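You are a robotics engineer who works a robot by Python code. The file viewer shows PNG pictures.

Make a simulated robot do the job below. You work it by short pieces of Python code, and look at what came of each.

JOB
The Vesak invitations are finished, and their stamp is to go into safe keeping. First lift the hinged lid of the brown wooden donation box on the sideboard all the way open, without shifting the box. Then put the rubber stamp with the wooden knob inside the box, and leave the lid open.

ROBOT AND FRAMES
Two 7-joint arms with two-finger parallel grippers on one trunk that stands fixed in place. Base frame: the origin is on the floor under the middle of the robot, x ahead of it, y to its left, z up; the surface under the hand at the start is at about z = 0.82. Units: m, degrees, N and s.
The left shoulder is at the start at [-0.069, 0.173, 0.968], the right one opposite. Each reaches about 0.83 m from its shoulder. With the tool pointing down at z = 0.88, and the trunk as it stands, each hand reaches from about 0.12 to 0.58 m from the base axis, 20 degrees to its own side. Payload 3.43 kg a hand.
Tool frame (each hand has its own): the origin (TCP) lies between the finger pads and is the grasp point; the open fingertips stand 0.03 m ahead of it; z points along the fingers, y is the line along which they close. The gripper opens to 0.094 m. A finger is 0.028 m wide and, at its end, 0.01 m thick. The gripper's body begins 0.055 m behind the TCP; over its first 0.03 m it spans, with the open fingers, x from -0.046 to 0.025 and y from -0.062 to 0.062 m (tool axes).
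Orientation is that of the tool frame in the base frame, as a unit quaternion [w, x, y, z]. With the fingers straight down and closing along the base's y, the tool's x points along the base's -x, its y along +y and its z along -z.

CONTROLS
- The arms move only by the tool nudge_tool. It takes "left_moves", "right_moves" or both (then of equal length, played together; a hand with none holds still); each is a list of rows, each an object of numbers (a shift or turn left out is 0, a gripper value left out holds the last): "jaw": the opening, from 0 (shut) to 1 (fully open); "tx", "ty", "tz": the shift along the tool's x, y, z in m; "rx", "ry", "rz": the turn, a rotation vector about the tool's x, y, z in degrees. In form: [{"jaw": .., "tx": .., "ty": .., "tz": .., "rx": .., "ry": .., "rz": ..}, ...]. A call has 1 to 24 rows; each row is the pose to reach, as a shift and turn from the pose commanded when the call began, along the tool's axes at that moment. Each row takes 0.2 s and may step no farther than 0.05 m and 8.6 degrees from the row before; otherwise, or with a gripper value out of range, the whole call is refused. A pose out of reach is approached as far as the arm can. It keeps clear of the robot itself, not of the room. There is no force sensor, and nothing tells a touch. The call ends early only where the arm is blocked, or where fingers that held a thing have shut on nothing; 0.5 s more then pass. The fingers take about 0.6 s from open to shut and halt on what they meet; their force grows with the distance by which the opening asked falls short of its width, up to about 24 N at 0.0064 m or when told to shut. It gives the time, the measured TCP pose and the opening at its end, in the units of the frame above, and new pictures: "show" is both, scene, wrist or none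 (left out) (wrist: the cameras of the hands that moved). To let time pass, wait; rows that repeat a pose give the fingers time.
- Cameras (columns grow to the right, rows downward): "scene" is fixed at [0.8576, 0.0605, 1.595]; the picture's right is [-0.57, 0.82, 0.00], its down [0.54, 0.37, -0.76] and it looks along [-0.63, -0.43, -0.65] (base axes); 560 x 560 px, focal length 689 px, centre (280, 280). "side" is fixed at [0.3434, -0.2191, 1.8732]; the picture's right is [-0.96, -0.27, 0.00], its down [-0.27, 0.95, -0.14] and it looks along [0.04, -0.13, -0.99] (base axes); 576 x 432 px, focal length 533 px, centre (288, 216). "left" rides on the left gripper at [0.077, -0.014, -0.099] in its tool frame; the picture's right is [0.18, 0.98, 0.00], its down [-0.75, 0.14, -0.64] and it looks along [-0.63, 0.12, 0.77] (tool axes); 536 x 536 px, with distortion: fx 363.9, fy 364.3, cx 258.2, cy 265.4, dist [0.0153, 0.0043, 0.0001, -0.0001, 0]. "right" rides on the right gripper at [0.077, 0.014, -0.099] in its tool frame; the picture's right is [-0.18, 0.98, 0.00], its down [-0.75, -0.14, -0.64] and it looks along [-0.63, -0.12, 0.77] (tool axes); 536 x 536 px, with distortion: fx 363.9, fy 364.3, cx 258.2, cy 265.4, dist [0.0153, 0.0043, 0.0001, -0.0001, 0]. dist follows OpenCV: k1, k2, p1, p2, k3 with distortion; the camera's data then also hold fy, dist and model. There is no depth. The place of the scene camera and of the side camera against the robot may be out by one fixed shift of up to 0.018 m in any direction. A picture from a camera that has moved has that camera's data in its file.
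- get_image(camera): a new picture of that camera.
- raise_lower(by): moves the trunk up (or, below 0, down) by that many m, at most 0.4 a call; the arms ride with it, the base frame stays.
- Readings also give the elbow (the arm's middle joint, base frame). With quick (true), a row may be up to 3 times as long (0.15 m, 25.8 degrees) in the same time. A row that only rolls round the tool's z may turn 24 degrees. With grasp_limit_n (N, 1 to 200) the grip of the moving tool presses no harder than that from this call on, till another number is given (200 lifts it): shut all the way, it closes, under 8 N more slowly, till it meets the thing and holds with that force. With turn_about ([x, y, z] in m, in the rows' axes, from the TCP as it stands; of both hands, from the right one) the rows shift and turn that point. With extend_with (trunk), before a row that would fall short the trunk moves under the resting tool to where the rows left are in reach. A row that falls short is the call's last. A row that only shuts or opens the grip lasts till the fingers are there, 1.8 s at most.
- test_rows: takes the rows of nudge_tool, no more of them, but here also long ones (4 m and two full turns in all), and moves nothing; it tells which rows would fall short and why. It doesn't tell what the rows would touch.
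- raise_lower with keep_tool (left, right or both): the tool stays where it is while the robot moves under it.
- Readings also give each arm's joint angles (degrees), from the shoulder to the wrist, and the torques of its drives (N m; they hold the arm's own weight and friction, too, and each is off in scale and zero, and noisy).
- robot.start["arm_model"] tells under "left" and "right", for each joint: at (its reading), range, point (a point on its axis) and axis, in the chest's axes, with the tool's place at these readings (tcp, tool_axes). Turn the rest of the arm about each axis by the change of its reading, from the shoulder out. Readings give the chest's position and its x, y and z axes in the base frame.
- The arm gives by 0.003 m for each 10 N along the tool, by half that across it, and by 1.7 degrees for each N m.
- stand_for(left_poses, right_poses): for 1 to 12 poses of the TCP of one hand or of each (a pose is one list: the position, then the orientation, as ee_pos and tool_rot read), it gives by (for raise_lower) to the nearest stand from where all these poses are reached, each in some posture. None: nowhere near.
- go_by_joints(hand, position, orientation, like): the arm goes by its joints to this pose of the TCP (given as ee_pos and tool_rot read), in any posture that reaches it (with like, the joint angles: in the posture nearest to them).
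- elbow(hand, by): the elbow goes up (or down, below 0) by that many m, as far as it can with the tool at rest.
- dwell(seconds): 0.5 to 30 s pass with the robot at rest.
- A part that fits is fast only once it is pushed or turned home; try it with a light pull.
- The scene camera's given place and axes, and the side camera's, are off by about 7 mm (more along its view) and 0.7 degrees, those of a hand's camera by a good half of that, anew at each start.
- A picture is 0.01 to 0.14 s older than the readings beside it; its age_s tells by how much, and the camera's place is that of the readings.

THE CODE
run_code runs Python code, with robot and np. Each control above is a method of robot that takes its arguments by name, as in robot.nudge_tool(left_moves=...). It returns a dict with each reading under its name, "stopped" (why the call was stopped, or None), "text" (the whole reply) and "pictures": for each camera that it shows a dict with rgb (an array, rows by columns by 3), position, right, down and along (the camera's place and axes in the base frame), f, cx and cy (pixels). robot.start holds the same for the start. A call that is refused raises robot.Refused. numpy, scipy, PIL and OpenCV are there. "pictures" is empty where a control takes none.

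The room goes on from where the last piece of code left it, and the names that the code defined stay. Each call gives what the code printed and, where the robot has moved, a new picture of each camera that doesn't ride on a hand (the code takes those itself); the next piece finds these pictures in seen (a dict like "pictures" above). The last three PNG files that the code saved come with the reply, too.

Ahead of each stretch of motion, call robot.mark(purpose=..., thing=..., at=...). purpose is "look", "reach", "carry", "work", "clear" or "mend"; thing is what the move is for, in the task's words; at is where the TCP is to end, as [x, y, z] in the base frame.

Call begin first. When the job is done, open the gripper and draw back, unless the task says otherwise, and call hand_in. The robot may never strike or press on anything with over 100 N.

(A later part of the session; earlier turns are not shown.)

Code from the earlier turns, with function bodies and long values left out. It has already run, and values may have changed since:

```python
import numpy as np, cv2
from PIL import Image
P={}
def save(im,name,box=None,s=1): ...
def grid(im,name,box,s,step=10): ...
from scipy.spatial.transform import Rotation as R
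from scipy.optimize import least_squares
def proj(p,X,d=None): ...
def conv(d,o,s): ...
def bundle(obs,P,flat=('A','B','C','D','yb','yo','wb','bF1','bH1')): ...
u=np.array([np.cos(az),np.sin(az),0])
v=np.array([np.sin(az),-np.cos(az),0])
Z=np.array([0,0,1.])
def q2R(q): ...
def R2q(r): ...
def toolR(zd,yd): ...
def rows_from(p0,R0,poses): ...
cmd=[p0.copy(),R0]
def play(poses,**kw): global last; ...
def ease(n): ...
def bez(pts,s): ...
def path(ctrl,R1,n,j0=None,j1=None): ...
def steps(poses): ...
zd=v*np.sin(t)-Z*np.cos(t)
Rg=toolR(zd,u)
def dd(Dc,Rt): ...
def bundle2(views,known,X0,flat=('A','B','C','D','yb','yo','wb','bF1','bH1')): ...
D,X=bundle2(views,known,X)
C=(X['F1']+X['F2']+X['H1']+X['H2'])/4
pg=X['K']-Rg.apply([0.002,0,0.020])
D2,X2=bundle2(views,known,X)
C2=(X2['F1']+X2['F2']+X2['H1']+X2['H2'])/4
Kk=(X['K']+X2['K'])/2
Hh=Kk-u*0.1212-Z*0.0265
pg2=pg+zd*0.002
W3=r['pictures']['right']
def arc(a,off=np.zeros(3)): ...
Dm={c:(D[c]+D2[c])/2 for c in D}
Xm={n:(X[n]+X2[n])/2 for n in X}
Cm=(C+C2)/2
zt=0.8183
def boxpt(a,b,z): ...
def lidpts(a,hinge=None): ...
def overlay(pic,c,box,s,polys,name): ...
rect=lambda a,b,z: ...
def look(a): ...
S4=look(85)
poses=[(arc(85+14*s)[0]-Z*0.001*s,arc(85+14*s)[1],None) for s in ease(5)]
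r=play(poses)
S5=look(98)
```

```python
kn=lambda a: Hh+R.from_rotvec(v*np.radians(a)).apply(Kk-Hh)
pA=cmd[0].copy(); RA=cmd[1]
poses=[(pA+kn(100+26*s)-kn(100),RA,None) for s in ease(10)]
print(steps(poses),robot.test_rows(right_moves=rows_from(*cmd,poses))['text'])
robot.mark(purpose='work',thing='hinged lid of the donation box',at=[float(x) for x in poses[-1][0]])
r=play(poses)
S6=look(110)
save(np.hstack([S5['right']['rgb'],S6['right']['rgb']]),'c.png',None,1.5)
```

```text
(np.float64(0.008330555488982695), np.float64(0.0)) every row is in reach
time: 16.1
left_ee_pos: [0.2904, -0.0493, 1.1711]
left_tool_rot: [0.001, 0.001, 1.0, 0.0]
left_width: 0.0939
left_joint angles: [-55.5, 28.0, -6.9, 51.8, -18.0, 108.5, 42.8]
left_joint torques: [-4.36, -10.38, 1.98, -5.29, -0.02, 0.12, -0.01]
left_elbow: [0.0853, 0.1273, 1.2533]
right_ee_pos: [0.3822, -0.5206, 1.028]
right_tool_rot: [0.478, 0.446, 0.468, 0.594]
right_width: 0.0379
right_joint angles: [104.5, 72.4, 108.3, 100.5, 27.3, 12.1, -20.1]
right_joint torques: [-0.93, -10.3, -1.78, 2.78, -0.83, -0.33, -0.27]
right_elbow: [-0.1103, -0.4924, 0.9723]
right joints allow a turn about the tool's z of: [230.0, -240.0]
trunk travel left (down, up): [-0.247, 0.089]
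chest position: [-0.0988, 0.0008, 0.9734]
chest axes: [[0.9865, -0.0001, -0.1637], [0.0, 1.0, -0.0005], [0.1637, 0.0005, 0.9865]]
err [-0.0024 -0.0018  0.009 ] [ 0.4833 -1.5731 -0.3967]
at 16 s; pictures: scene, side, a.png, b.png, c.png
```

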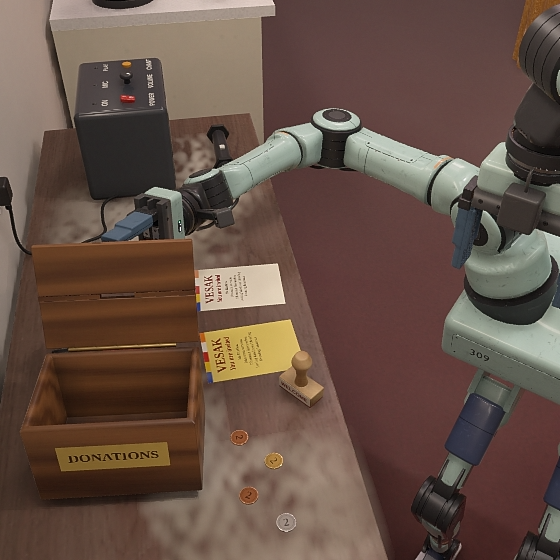

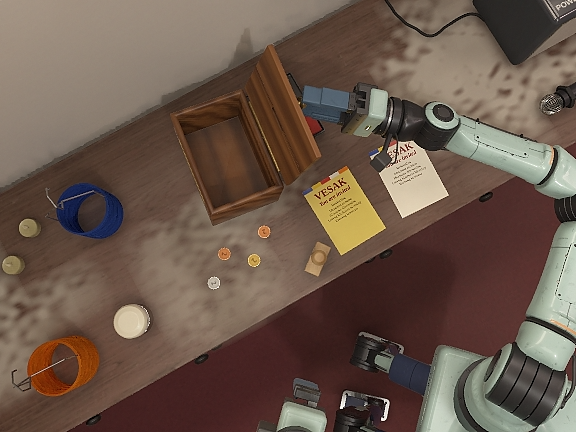

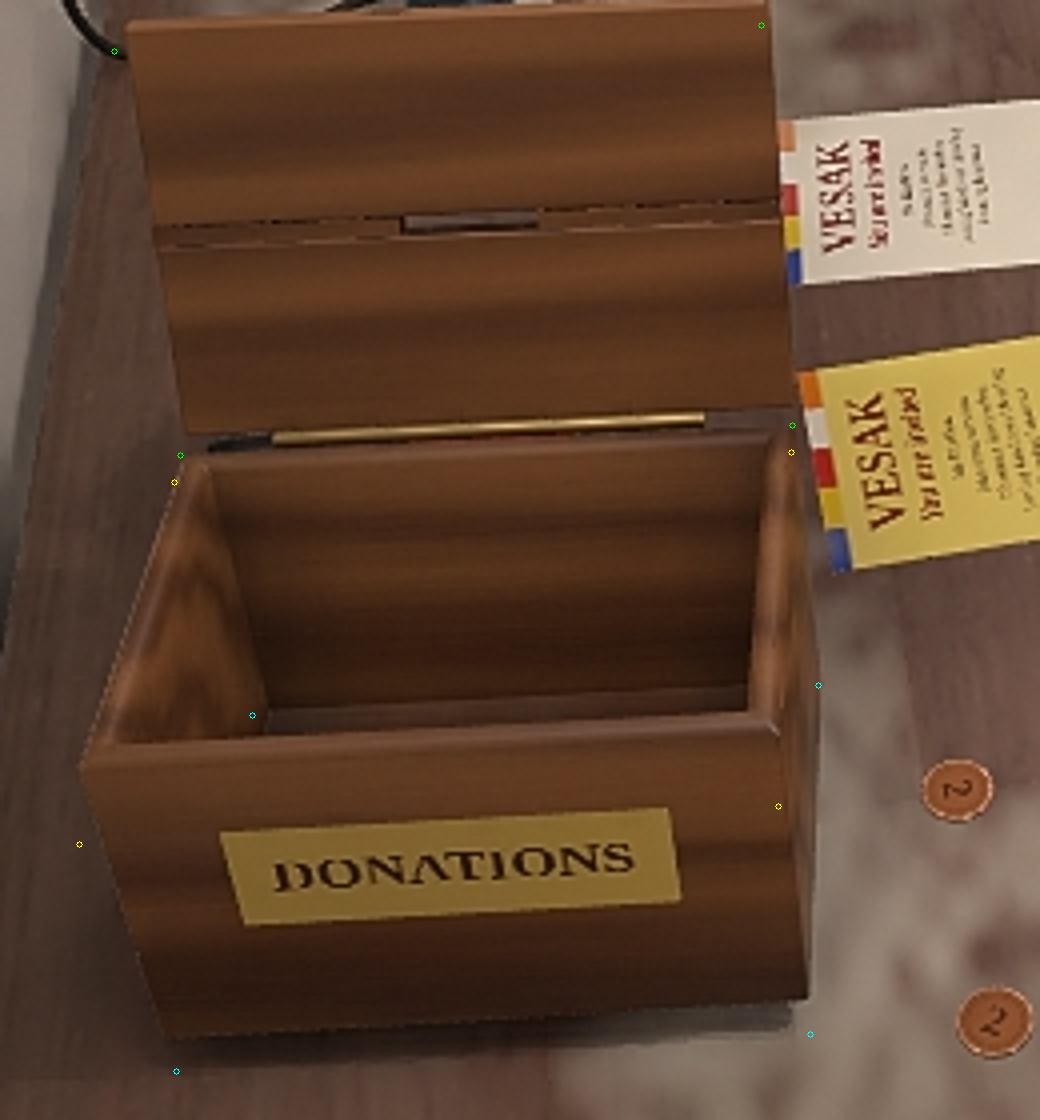

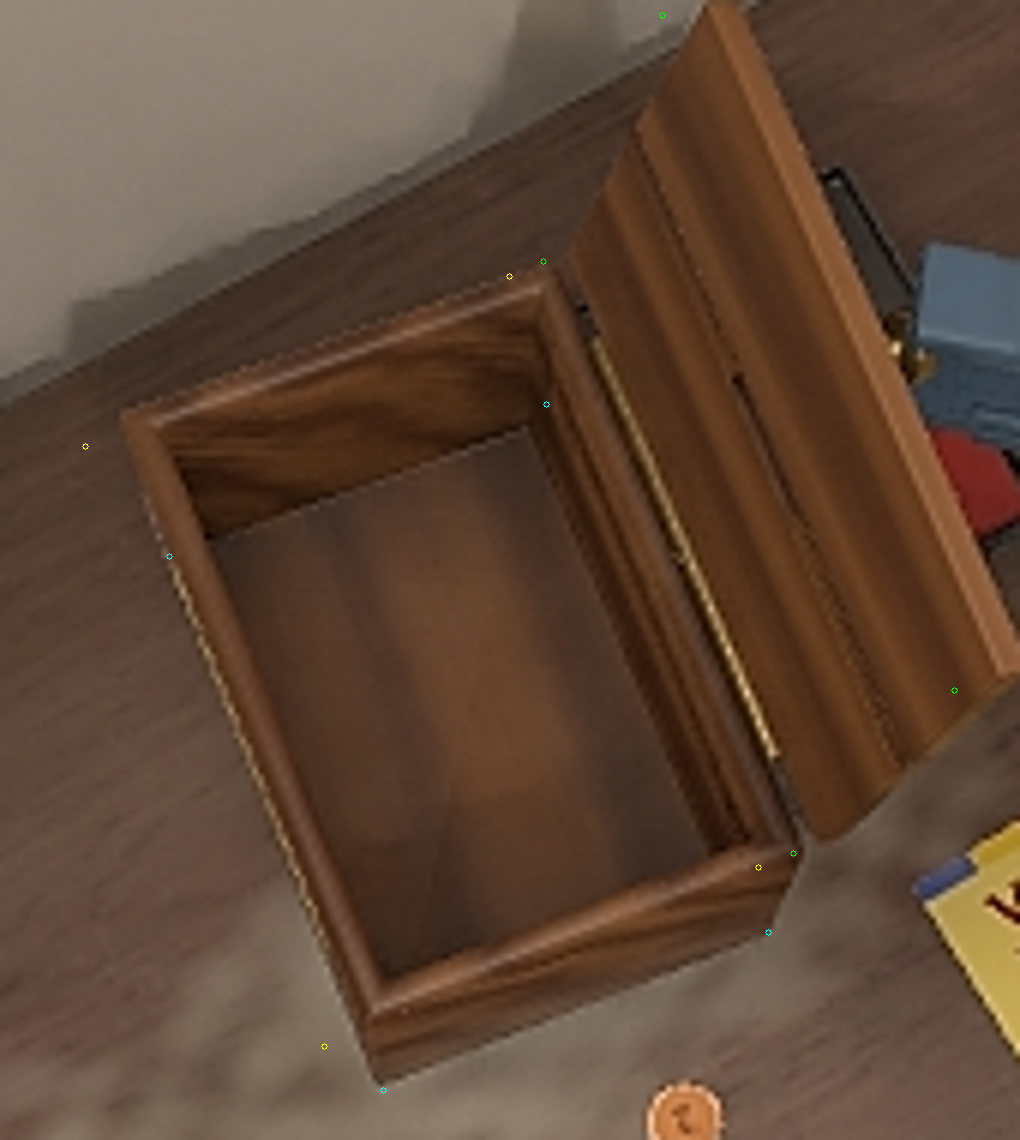

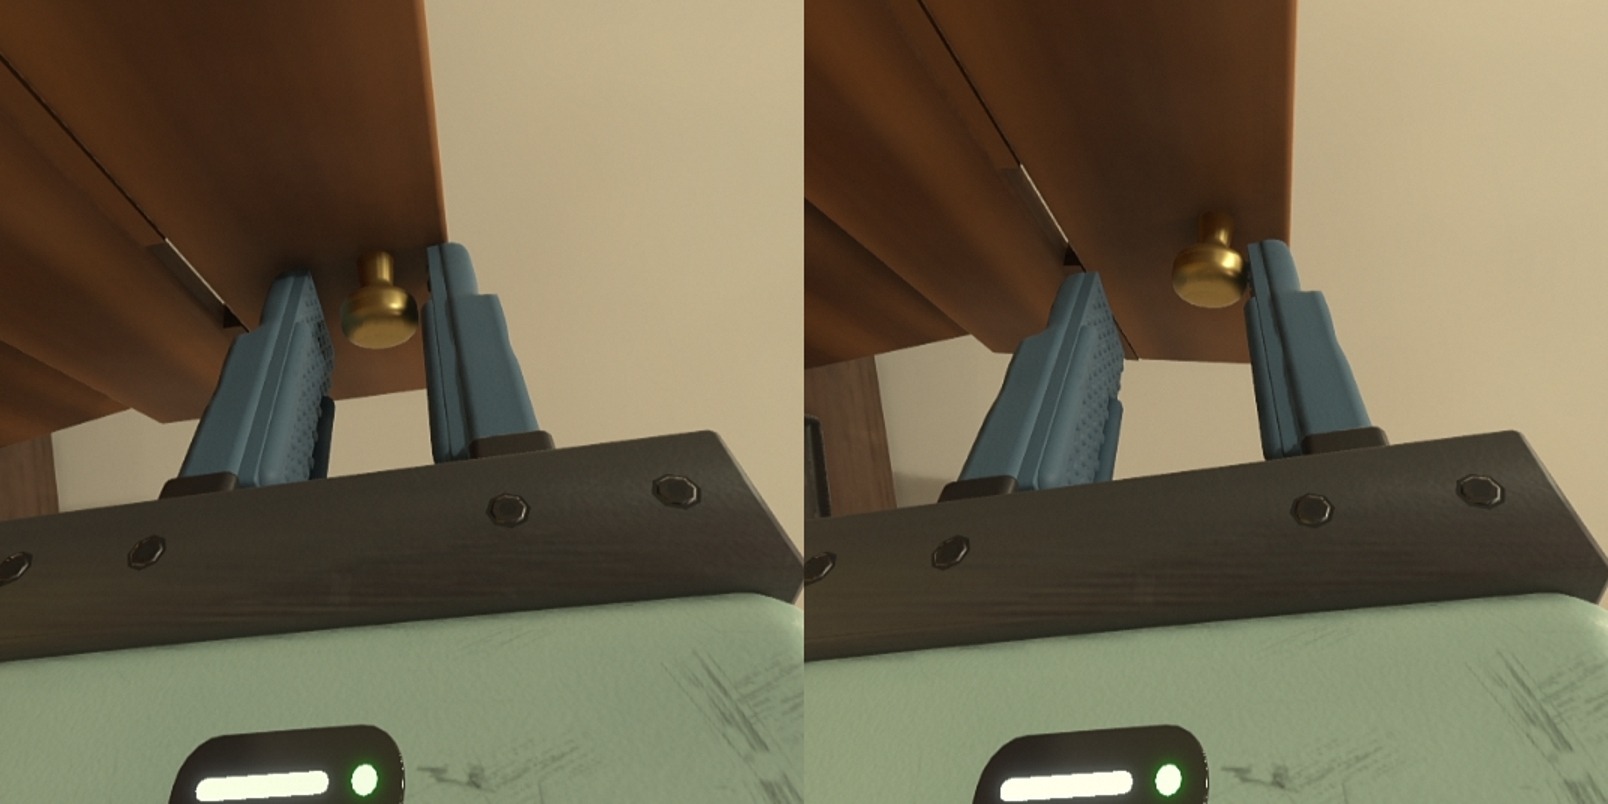

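```python
pB=np.array([0.4012,-0.5056,1.040])
poses=path([pB],RA,12)
poses+=[(pB+Z*0.002,RA,0.42),(pB+Z*0.005,RA,0.54),(pB+Z*0.008,RA,0.64)]
robot.mark(purpose='mend',thing='donation box',at=[float(x) for x in poses[-1][0]])
r=play(poses)
S7=look(105)
save(np.hstack([S6['right']['rgb'],S7['right']['rgb']]),'c.png',None,1.5)
```

```text
time: 19.7
left_ee_pos: [0.2941, -0.0502, 1.1713]
left_tool_rot: [0.0, 0.001, 1.0, 0.0]
left_width: 0.0939
left_joint angles: [-55.5, 28.0, -6.9, 51.7, -18.0, 108.6, 42.8]
left_joint torques: [-4.35, -11.04, 1.92, -5.13, -0.01, 0.06, 0.02]
left_elbow: [0.0853, 0.1273, 1.2533]
right_ee_pos: [0.4004, -0.507, 1.0485]
right_tool_rot: [0.471, 0.452, 0.478, 0.589]
right_width: 0.0602
right_joint angles: [102.6, 68.1, 108.7, 100.2, 28.6, 9.2, -17.9]
right_joint torques: [-0.38, -13.53, 9.17, -1.25, 0.35, 0.46, 0.0]
right_elbow: [-0.095, -0.4938, 0.997]
right joints allow a turn about the tool's z of: [230.0, -240.0]
trunk travel left (down, up): [-0.247, 0.089]
chest position: [-0.0973, 0.0004, 0.9731]
chest axes: [[0.9863, 0.0, -0.1648], [0.0, 1.0, 0.0], [0.1648, 0.0, 0.9863]]
err [-0.0008 -0.0014  0.0005] [ 0.2208  0.0141 -0.008 ]
at 20 s; pictures: scene, side, a.png, b.png, c.png
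```

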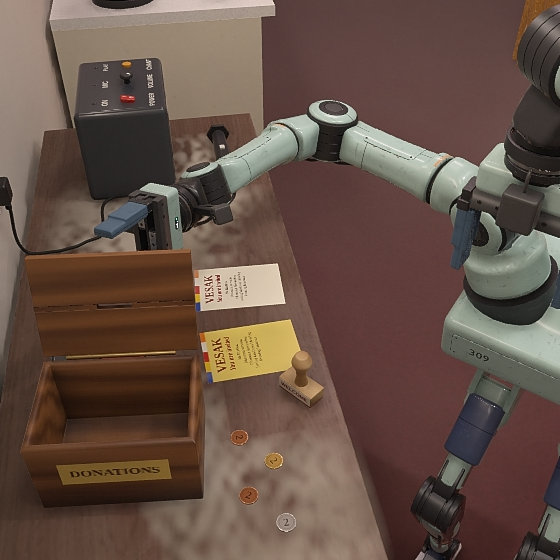

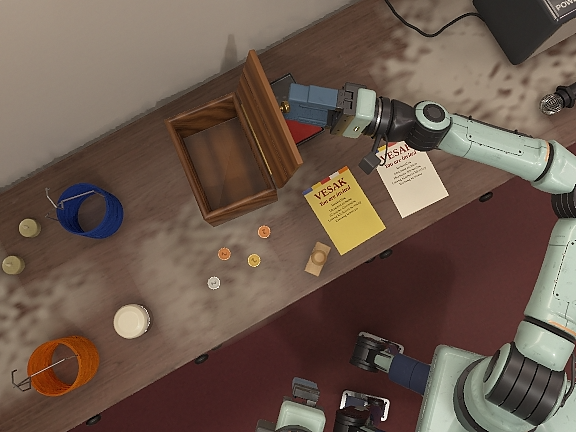

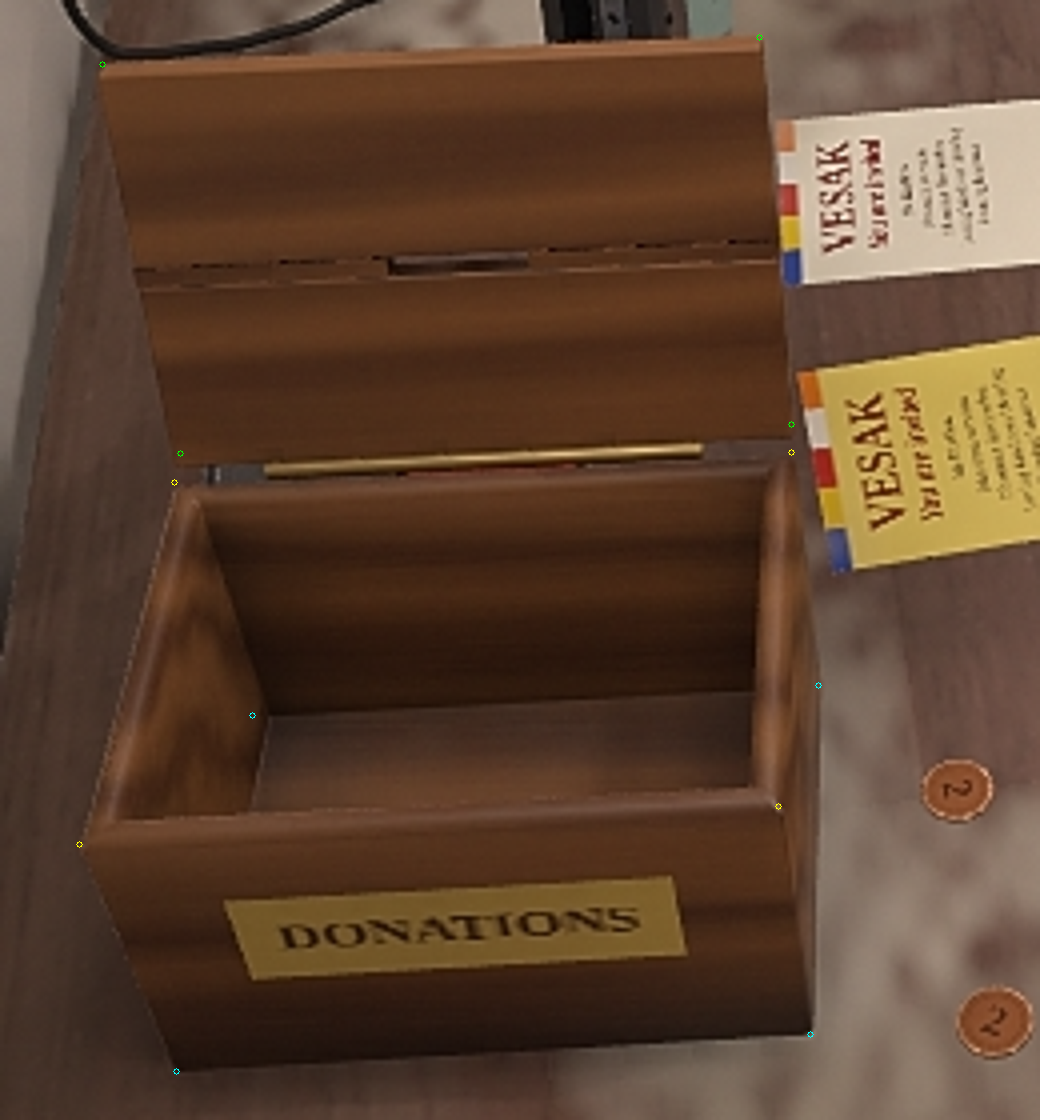

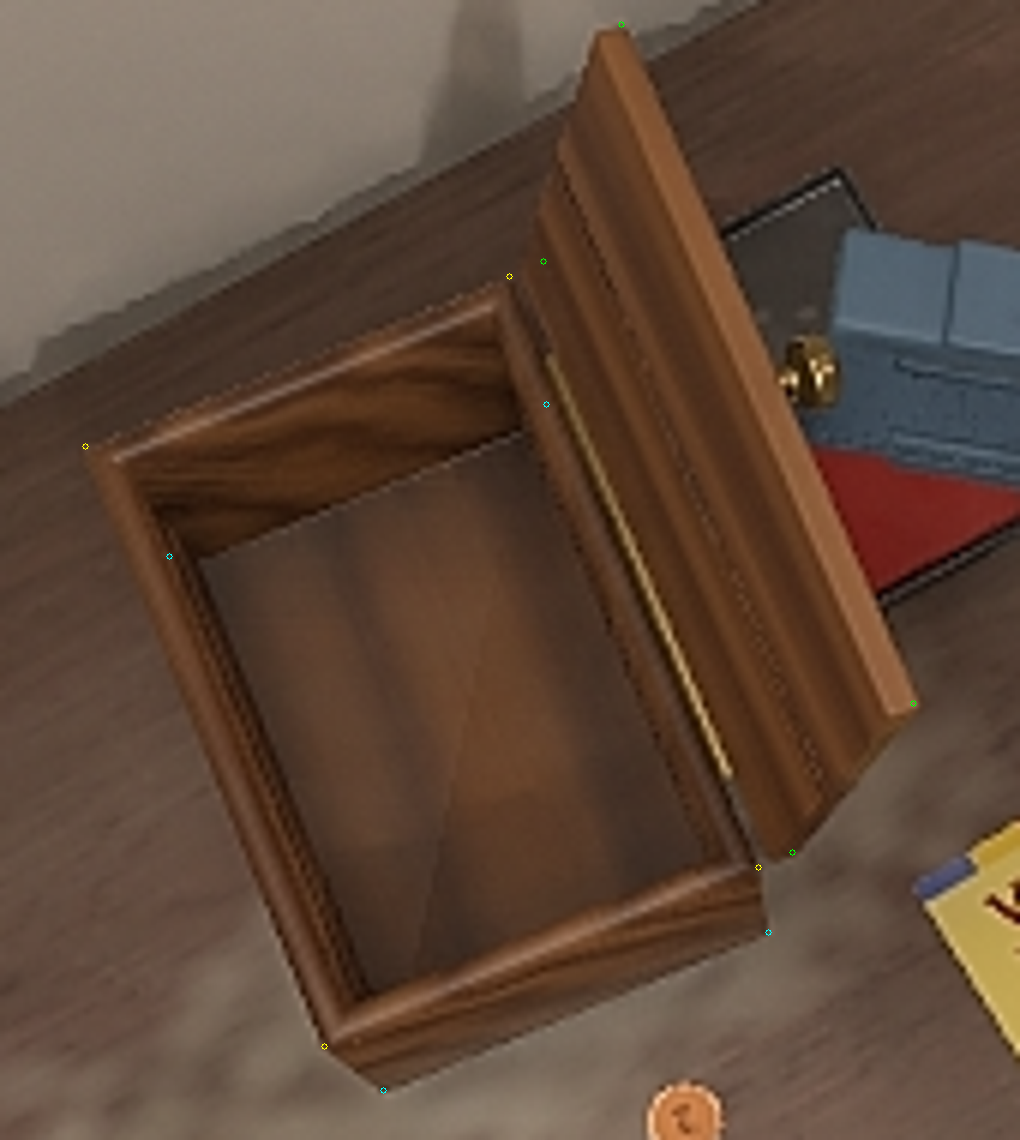

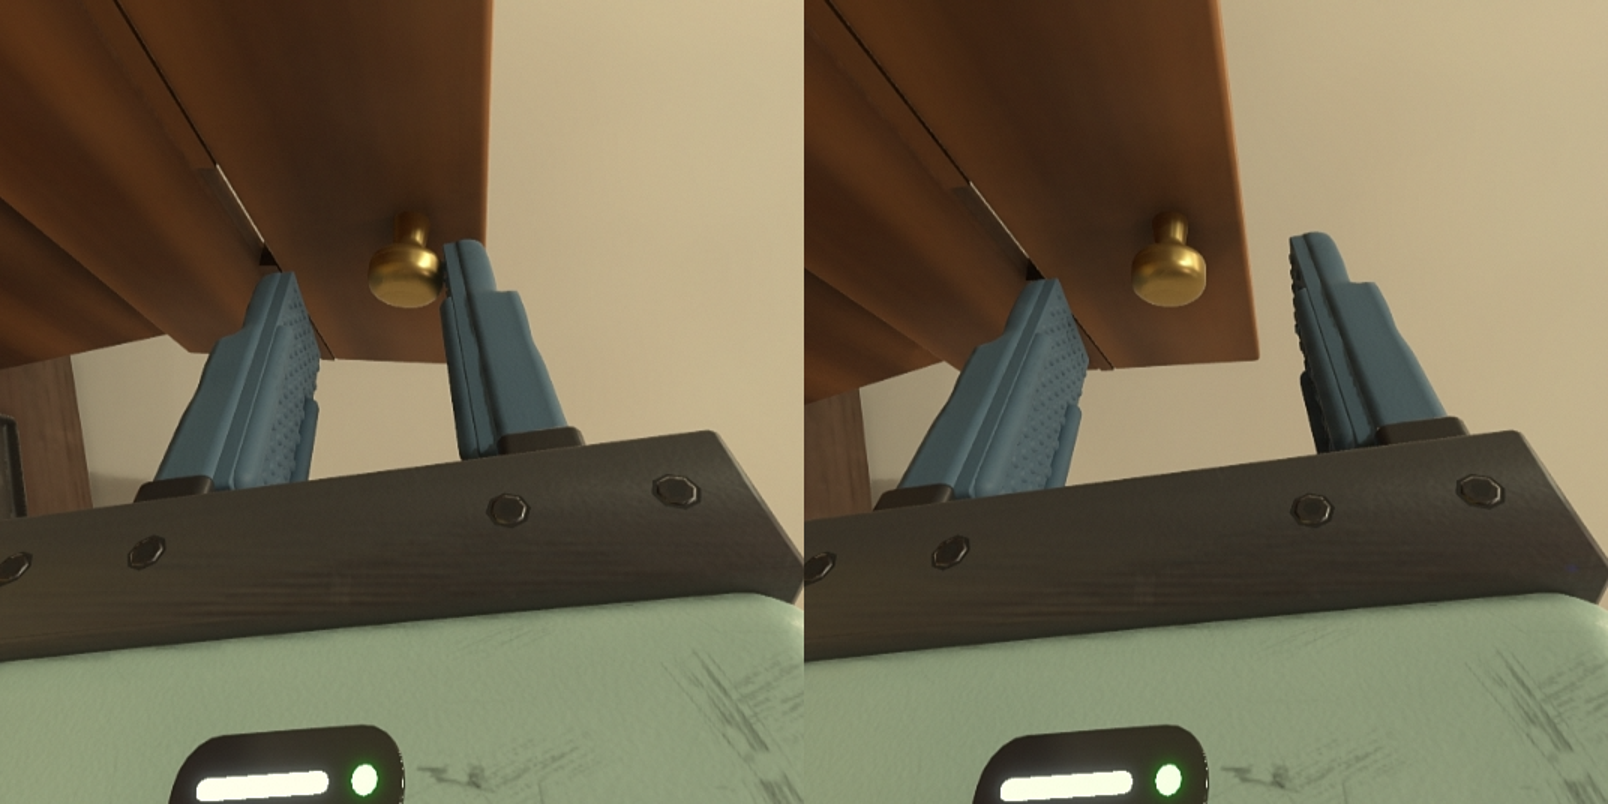

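```python
def tri(ob,x0):
    s=least_squares(lambda x:np.concatenate([proj(p,x,d)-np.array(px) for p,d,px in ob]),x0); return s.x,s.fun
B=np.array([u,v,Z]); 
def tobox(p): q=(np.atleast_2d(p)-np.array([Cm[0],Cm[1],0]))@B.T; return q.squeeze()
f,e=tri([(S7['scene'],Dm['scene'],(269/4-.5,240+716/4-.5)),(S7['side'],Dm['side'],(150+533/6-.5,45+429/6-.5))],Cm); print('floor corner',tobox(f),e)
for z in(.823,.826,.829):
    print(z,(proj(S7['scene'],boxpt(-.061,.0907,z),Dm['scene'])+.5-[0,240])*4,(proj(S7['side'],boxpt(-.061,.0907,z),Dm['side'])+.5-[150,45])*6)
Sk=Xm['S']; print(Sk,tobox(Sk),np.mean([Xm[k] for k in('s1','s2','s3','s4')],0))
t=np.radians(20); zs=v*np.sin(t)-Z*np.cos(t); Rs=toolR(zs,u)
ps=Sk-zs*0.014; pres=ps-zs*0.055
def cub(x,y,z,n=5): return np.array(np.meshgrid(np.linspace(*x,n),np.linspace(*y,n),np.linspace(*z,n))).reshape(3,-1).T
HP=np.vstack([cub((-.014,.014),(-.048,.048),(-.055,.03)),cub((-.046,.03),(-.062,.062),(-.12,-.055)),cub((.065,.105),(-.005,.035),(-.13,-.088)),cub((-.045,.045),(-.045,.045),(-.28,-.12))])
def dbox(q,lo,hi): return np.linalg.norm(np.maximum(0,np.maximum(np.array(lo)-q,q-np.array(hi))),axis=1).min()
def clear(p,r,pts=HP):
    w=p+r.apply(pts); q=tobox(w)
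    ql=tobox(Hh+R.from_rotvec(-v*np.radians(105)).apply(w-Hh))
    lid=dbox(ql,(-.069,-.099,.939),(.069,.099,.948)); knob=dbox(ql,(.039,-.01,.948),(.06,.01,.973))
    wall=min(dbox(q,(-.069,-.099,.8),(-.061,.099,.939)),dbox(q,(.061,-.099,.8),(.069,.099,.939)),dbox(q,(-.069,-.099,.8),(.069,-.091,.939)),dbox(q,(-.069,.091,.8),(.069,.099,.939)))
    return np.array([lid,knob,wall])
poses=path([cmd[0]-u*0.075-v*0.04+Z*0.005,boxpt(-.17,-.25,1.07),pres-zs*0.07,pres],Rs,22,0.64,0.6)
print(steps(poses)); print(np.array([np.r_[tobox(p),clear(p,r_)] for p,r_,j in poses]))
pp=boxpt(0.004,-0.015,0.8265+Sk[2]-zt)-zs*0.014
print(pp,clear(pp,Rs))
print(robot.test_rows(right_moves=rows_from(*cmd,poses))['text'])
print(robot.test_rows(right_moves=rows_from(*cmd,poses[1::2]+[(ps,Rs,None),(ps+Z*.16,Rs,None),(pp+Z*.15,Rs,None),(pp,Rs,None)]))['text'])
grid(S7['scene']['rgb'],'a.png',(265,340,340,415),10)
```

```text
floor corner [-0.0612  0.0897  0.8268] [ 0.1417  0.0306 -0.0792 -0.1996]
0.823 [268.9548 723.4854] [532.0934 429.014 ]
0.826 [267.1698 718.115 ] [531.2221 426.2263]
0.829 [265.3775 712.7225] [530.3459 423.4233]
[ 0.3077 -0.2866  0.8831] [-0.0962 -0.2376  0.8831] [ 0.308  -0.2862  0.8372]
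(np.float64(0.029432188304647892), np.float64(6.756692722553771))
[[-0.1603 -0.0088  1.0481  0.0154  0.      0.0842]
 [-0.1651 -0.012   1.0485  0.0192  0.      0.0874]
 [-0.1717 -0.0182  1.0492  0.0244  0.0059  0.0926]
 [-0.1787 -0.0283  1.0501  0.0297  0.0161  0.0992]
 [-0.1848 -0.0428  1.0511  0.034   0.0283  0.1061]
 [-0.1887 -0.0619  1.0521  0.0362  0.0396  0.1123]
 [-0.1896 -0.0852  1.0527  0.0341  0.0562  0.1167]
 [-0.1872 -0.1116  1.0525  0.0279  0.0783  0.1194]
 [-0.1815 -0.1396  1.0509  0.0304  0.1039  0.1251]
 [-0.1728 -0.1676  1.0478  0.0432  0.1308  0.1327]
 [-0.1621 -0.1938  1.0427  0.0675  0.1565  0.1366]
 [-0.1502 -0.2168  1.0356  0.0908  0.1801  0.1397]
 [-0.1381 -0.2356  1.0266  0.1105  0.2003  0.1434]
 [-0.1267 -0.2498  1.0161  0.1255  0.2176  0.1458]
 [-0.1168 -0.2593  1.0046  0.1354  0.227   0.1469]
 [-0.1089 -0.2647  0.9927  0.1411  0.2318  0.1468]
 [-0.1031 -0.2668  0.981   0.1435  0.2337  0.1458]
 [-0.0993 -0.2666  0.9702  0.1436  0.2331  0.1441]
 [-0.0973 -0.2651  0.9611  0.1421  0.2317  0.1422]
 [-0.0964 -0.2632  0.954   0.14    0.2298  0.1406]
 [-0.0962 -0.2617  0.9495  0.1384  0.2284  0.1393]
 [-0.0962 -0.2612  0.9479  0.1378  0.2279  0.1388]]
[ 0.5213 -0.3954  0.9044] [0.0142 0.0522 0.0068]
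every row is in reach
right hand would fall short: row 14 (row 14: the arm is stretched; short by 0.014 m and 0.0 degrees; another posture of the arm reaches the last pose; with extend_with the robot looks for a place from which the rows are in reach)
at 20 s; pictures: scene, side, a.png
```

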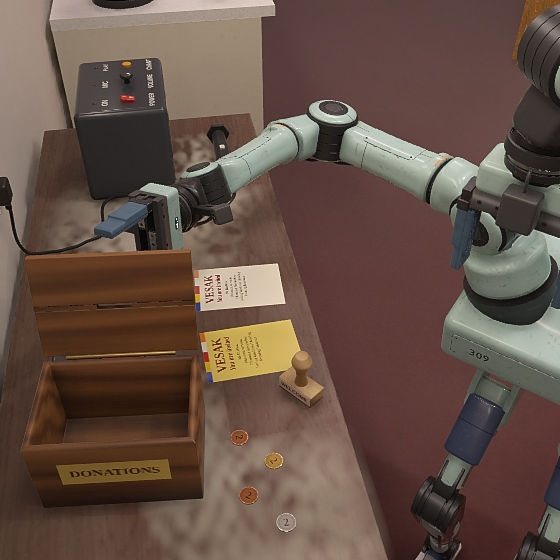

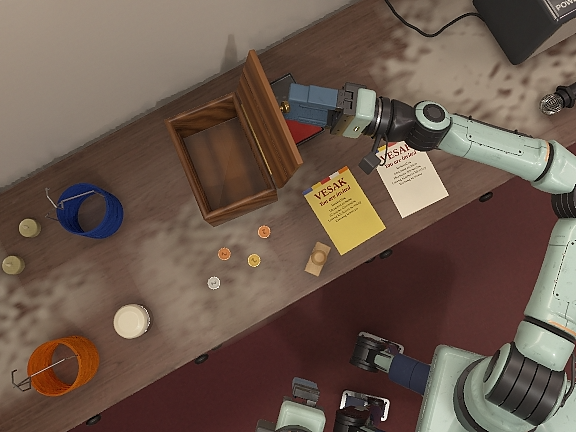

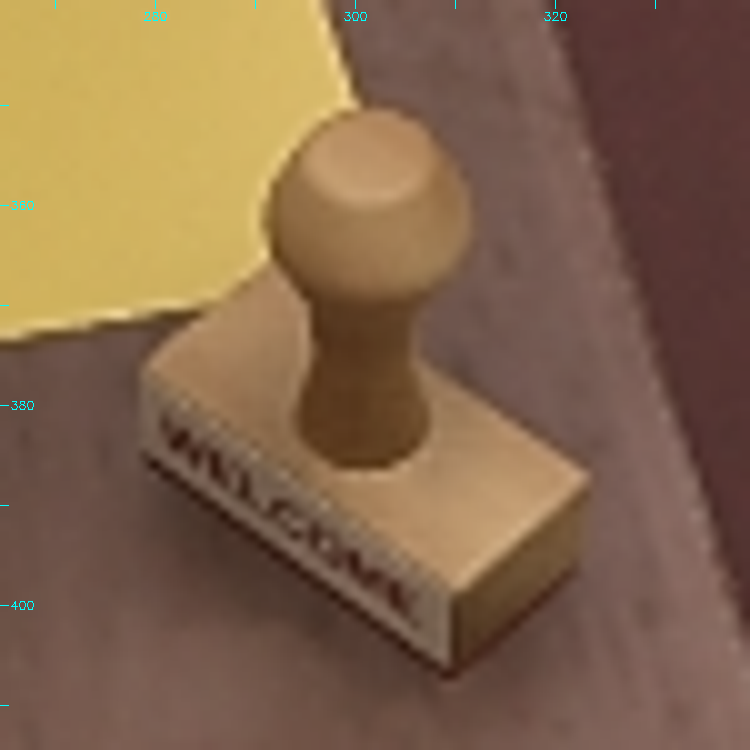

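```python
Se=Sk-Z*0.001
ps=Se-zs*0.016; pres=ps-zs*0.055
pp=boxpt(0.002,-0.018,0.8266+Se[2]-zt)-zs*0.016
poses=path([cmd[0]-u*0.075-v*0.04+Z*0.005,boxpt(-.18,-.25,1.07),pres-zs*0.07,pres],Rs,22,0.64,0.6)
tx=robot.test_rows(right_moves=rows_from(*cmd,poses[1::2]+[(ps,Rs,None),(ps+Z*.15+u*.08,Rs,None),(pp+Z*.145-v*.045,Rs,None),(pp+Z*.125-v*.024,Rs,None),(pp,Rs,None)]))['text']; print(tx,steps(poses))
if 'every row' in tx:
    robot.mark(purpose='reach',thing='rubber stamp',at=[float(x) for x in ps])
    r=play(poses,show='wrist')
    W8=r['pictures']['right']; T8=(np.array(r['right_ee_pos']),q2R(r['right_tool_rot']))
    grid(W8['rgb'],'a.png',(110,0,400,290),3.5,10)
    for n in('S','s1','s2','s3','s4'): print(n,proj(W8,Xm[n],dd(Dm['right'],T8[1])))
    print(T8[1].inv().apply(W8['position']-T8[0]))
```

```text
every row is in reach (np.float64(0.029363649400683065), np.float64(6.756692722553771))
time: 24.7
left_ee_pos: [0.2941, -0.0503, 1.1713]
left_tool_rot: [0.0, 0.001, 1.0, 0.0]
left_width: 0.0939
left_joint angles: [-55.5, 28.0, -6.9, 51.8, -18.0, 108.5, 42.8]
left_joint torques: [-4.36, -10.81, 2.03, -5.31, 0.01, 0.09, -0.01]
left_elbow: [0.0853, 0.1273, 1.2533]
right_ee_pos: [0.291, -0.2673, 0.9504]
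right_tool_rot: [0.157, 0.431, 0.885, -0.076]
right_width: 0.0571
right_joint angles: [96.8, 15.5, 115.2, 121.8, -61.1, 67.4, 93.9]
right_joint torques: [-2.68, -4.58, 4.32, -5.26, -0.2, 0.05, -0.07]
right_elbow: [0.001, -0.3523, 1.2294]
right joints allow a turn about the tool's z of: [80.0, -270.0]
trunk travel left (down, up): [-0.247, 0.089]
chest position: [-0.0973, 0.0004, 0.9732]
chest axes: [[0.9863, 0.0, -0.1648], [0.0, 1.0, 0.0], [0.1648, 0.0, 0.9863]]
err [-0.0017  0.0002  0.0016] [-0.0471 -0.0964 -0.2245]
S [255.3497 164.3218]
s1 [243.2087 149.0466]
s2 [201.8259 130.304 ]
s3 [263.9934  43.7431]
s4 [308.3586  77.2775]
[ 0.0776  0.0148 -0.0977]
at 25 s; pictures: scene, side, a.png
```

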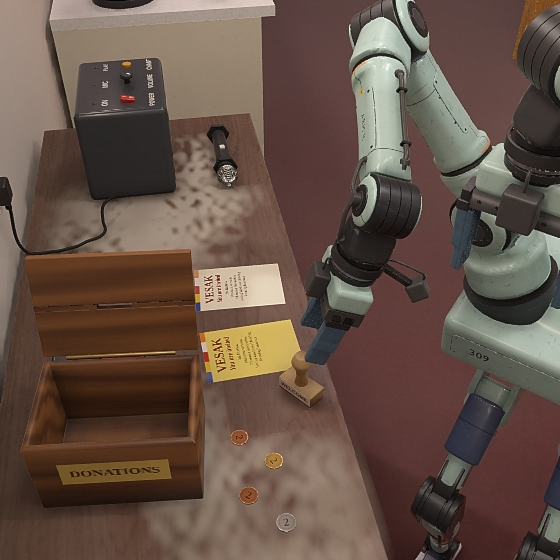

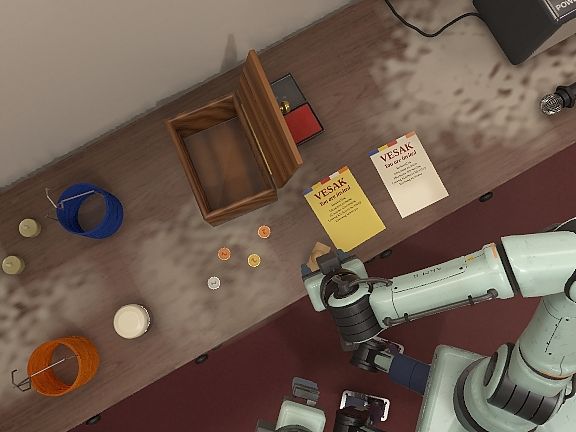

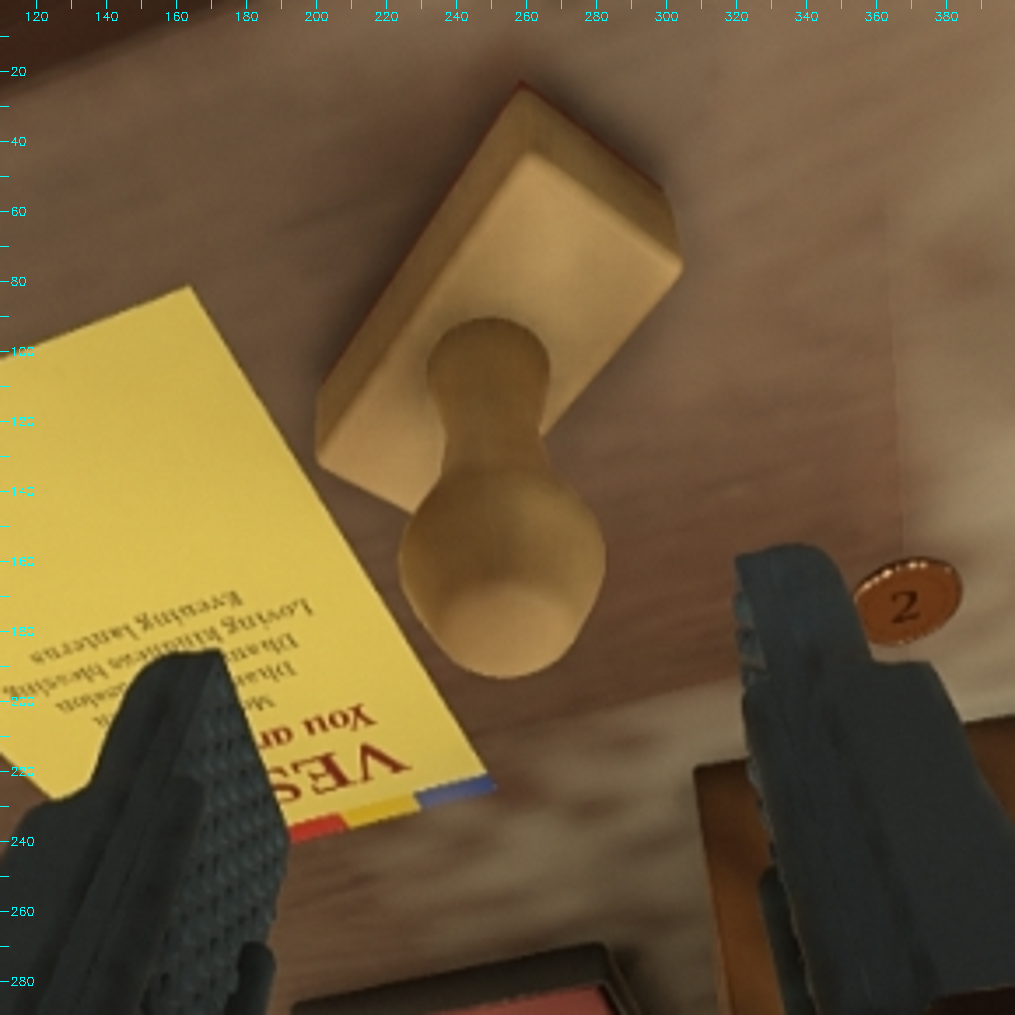

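```python
ps=ps-u*0.0005-Z*0.001
poses=path([ps],Rs,6,0.6,0.48)+[(ps,Rs,0.0)]
robot.mark(purpose='reach',thing='rubber stamp',at=[float(x) for x in ps])
r=play(poses,grasp_limit_n=16,show='wrist')
W9=r['pictures']['right']; T9=(np.array(r['right_ee_pos']),q2R(r['right_tool_rot']))
grid(W9['rgb'],'a.png',(110,0,400,330),3,10)
# plan the carry
corn=np.array([Xm[k] for k in('s1','s2','s3','s4')]); 
edge=np.vstack([corn[i]+(corn[(i+1)%4]-corn[i])*s for i in range(4) for s in np.linspace(0,1,5)])
SP=Rs.inv().apply(np.vstack([np.c_[edge[:,:2],np.full(len(edge),z)] for z in(zt,zt+.01,zt+.02)])-ps)
pp=boxpt(0.003,-0.018,0.8266+Se[2]-zt)+(ps-Se)
from scipy.interpolate import CubicSpline
def spline(way,n):
    way=np.array(way); d=np.r_[0,np.cumsum(np.linalg.norm(np.diff(way,axis=0),axis=1))]
    cs=CubicSpline(d,way,bc_type='natural'); return [cs(s*d[-1]) for s in ease(n)]
pin=pp+Z*0.045-v*0.006
way=[ps,ps+Z*.045+u*.012,boxpt(-.04,-.225,1.01),boxpt(0.0,-.15,1.05),boxpt(.005,-.075,1.047),boxpt(.004,-.04,1.015),pin]
carry=[(p,Rs,None) for p in spline(way,20)]
print(np.array([np.r_[tobox(p),clear(p,r_),clear(p,r_,SP)] for p,r_,j in carry+[(pp,Rs,0)]]))
print(steps(carry),robot.test_rows(right_moves=rows_from(*cmd,carry+[(pp,Rs,None)]))['text'])
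```

```text
time: 27.2
left_ee_pos: [0.2941, -0.0503, 1.1712]
left_tool_rot: [0.0, 0.001, 1.0, 0.0]
left_width: 0.0939
left_joint angles: [-55.5, 28.0, -6.9, 51.8, -18.0, 108.5, 42.8]
left_joint torques: [-4.34, -10.66, 2.02, -5.34, 0.01, 0.09, -0.01]
left_elbow: [0.0853, 0.1273, 1.2533]
right_ee_pos: [0.3044, -0.2833, 0.8967]
right_tool_rot: [0.155, 0.428, 0.887, -0.076]
right_width: 0.0278
right_joint angles: [79.6, 7.9, 85.8, 123.8, -61.6, 51.8, 92.5]
right_joint torques: [-2.77, -6.32, 3.58, -4.88, -0.21, 0.09, -0.02]
right_elbow: [0.0242, -0.3199, 1.2463]
right joints allow a turn about the tool's z of: [80.0, -270.0]
trunk travel left (down, up): [-0.247, 0.089]
chest position: [-0.0973, 0.0004, 0.9732]
chest axes: [[0.9863, 0.0, -0.1648], [0.0, 1.0, 0.0], [0.1648, 0.0, 0.9863]]
err [ 0.0005 -0.0007  0.0006] [0.015  0.1686 0.1614]
[[-0.0961 -0.2431  0.899   0.12    0.2206  0.1207  0.1485  0.2793  0.1142]
 [-0.0943 -0.2432  0.9074  0.1199  0.2182  0.1208  0.1428  0.2737  0.1137]
 [-0.0912 -0.2433  0.9206  0.1199  0.215   0.1209  0.1344  0.2652  0.1129]
 [-0.0859 -0.2431  0.9378  0.1198  0.2117  0.1207  0.1244  0.2548  0.1113]
 [-0.0771 -0.242   0.9578  0.1187  0.2081  0.1196  0.1142  0.2434  0.1083]
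 [-0.0641 -0.2387  0.9792  0.1154  0.2043  0.1175  0.1051  0.2307  0.1035]
 [-0.0482 -0.2311  1.0003  0.1077  0.1967  0.1151  0.0965  0.2166  0.0957]
 [-0.0316 -0.2167  1.0191  0.0945  0.1847  0.11    0.0864  0.2006  0.0813]
 [-0.0165 -0.1949  1.0343  0.0765  0.1684  0.1021  0.0755  0.1822  0.062 ]
 [-0.0047 -0.1673  1.0454  0.0595  0.1467  0.0944  0.0659  0.1627  0.0429]
 [ 0.0024 -0.1367  1.0526  0.0498  0.1218  0.0897  0.0541  0.1433  0.0358]
 [ 0.0049 -0.1058  1.0543  0.0489  0.0984  0.0829  0.0524  0.1239  0.0376]
 [ 0.005  -0.0775  1.0481  0.0466  0.0813  0.0765  0.0509  0.1108  0.0313]
 [ 0.0045 -0.0543  1.0331  0.0423  0.0697  0.0617  0.0465  0.1104  0.0197]
 [ 0.004  -0.0392  1.0134  0.0366  0.0583  0.0424  0.0443  0.1207  0.024 ]
 [ 0.0035 -0.0323  0.9934  0.0309  0.0524  0.0234  0.0442  0.1353  0.0245]
 [ 0.0031 -0.03    0.9755  0.0268  0.0495  0.0106  0.0497  0.1498  0.0249]
 [ 0.0028 -0.0295  0.9615  0.0268  0.0491  0.0102  0.0577  0.1616  0.0252]
 [ 0.0026 -0.0295  0.9525  0.0252  0.0497  0.0104  0.064   0.1694  0.0254]
 [ 0.0025 -0.0295  0.9494  0.0244  0.0494  0.0105  0.0663  0.1721  0.0255]
 [ 0.0025 -0.0235  0.9044  0.0127  0.0515  0.0068  0.1048  0.213   0.0255]]
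(np.float64(0.03226219768396596), np.float64(0.0)) every row is in reach
at 27 s; pictures: scene, side, a.png
```

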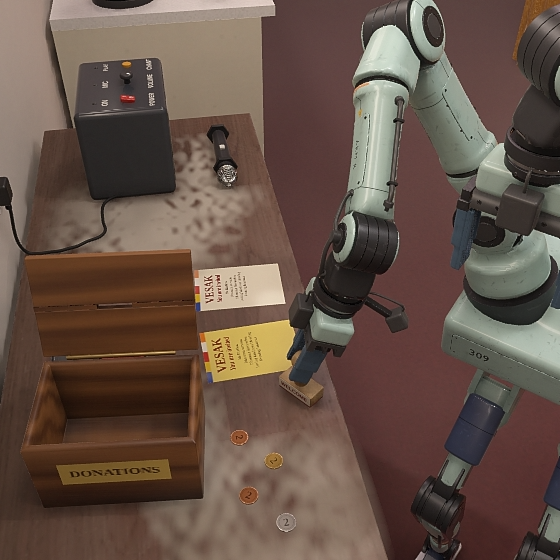

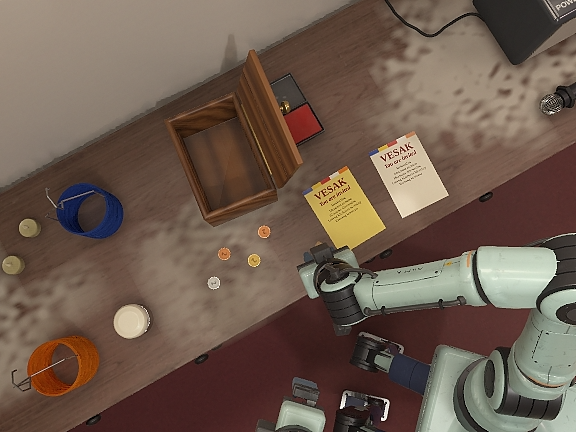

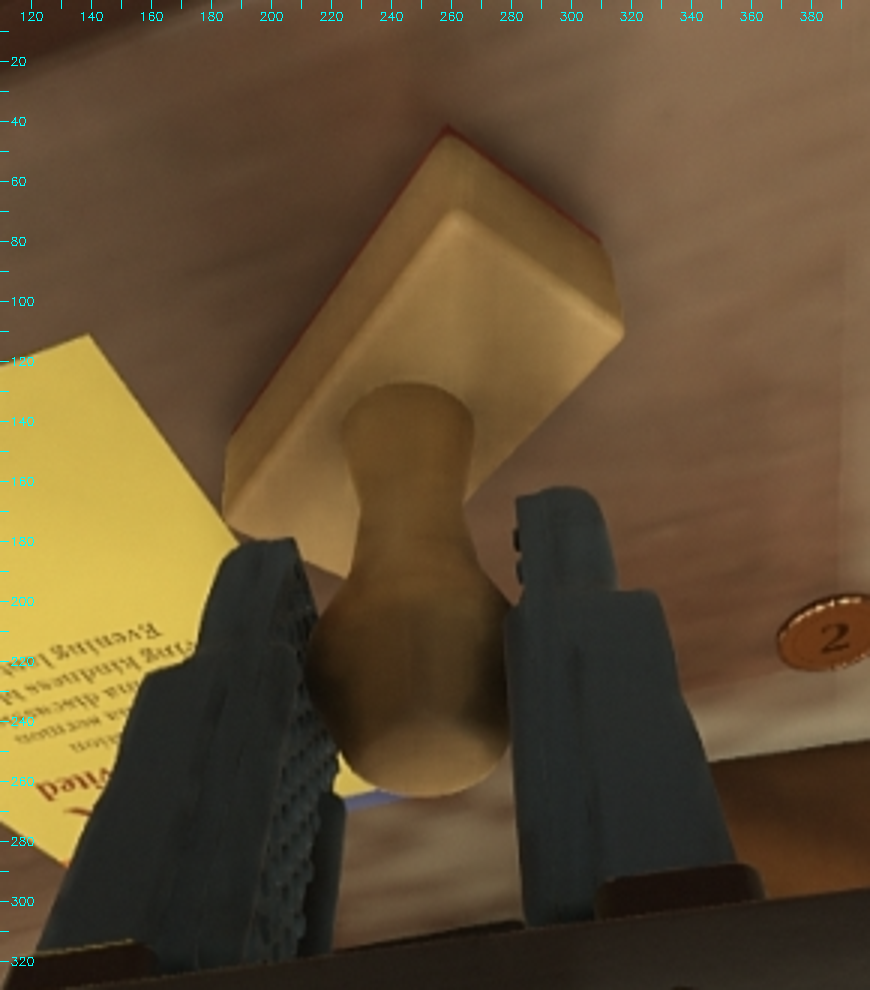

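```python
robot.mark(purpose='carry',thing='rubber stamp',at=[float(x) for x in pp])
r=play(carry)
S10=look(105)
save(np.hstack([W9['rgb'],S10['right']['rgb']]),'c.png',None,1.5)
```

```text
time: 31.6
left_ee_pos: [0.2941, -0.0503, 1.1713]
left_tool_rot: [0.0, 0.001, 1.0, 0.0]
left_width: 0.0939
left_joint angles: [-55.5, 28.0, -6.9, 51.7, -18.0, 108.6, 42.8]
left_joint torques: [-4.17, -10.77, 1.73, -5.35, -0.02, 0.08, -0.03]
left_elbow: [0.0853, 0.1273, 1.2533]
right_ee_pos: [0.5126, -0.3883, 0.9511]
right_tool_rot: [0.158, 0.427, 0.887, -0.074]
right_width: 0.0278
right_joint angles: [32.7, 43.7, 60.9, 52.6, -76.5, 83.6, 59.8]
right_joint torques: [-4.64, -17.82, 5.18, -3.13, -0.2, -0.18, -0.05]
right_elbow: [0.1732, -0.3425, 1.1017]
right joints allow a turn about the tool's z of: [110.0, -230.0]
trunk travel left (down, up): [-0.247, 0.089]
chest position: [-0.0973, 0.0003, 0.973]
chest axes: [[0.9863, 0.0, -0.1649], [0.0, 1.0, 0.0001], [0.1649, -0.0001, 0.9863]]
err [-0.0015  0.0004  0.0017] [ 0.0526 -0.2259  0.3248]
at 32 s; pictures: scene, side, a.png, b.png, c.png
```

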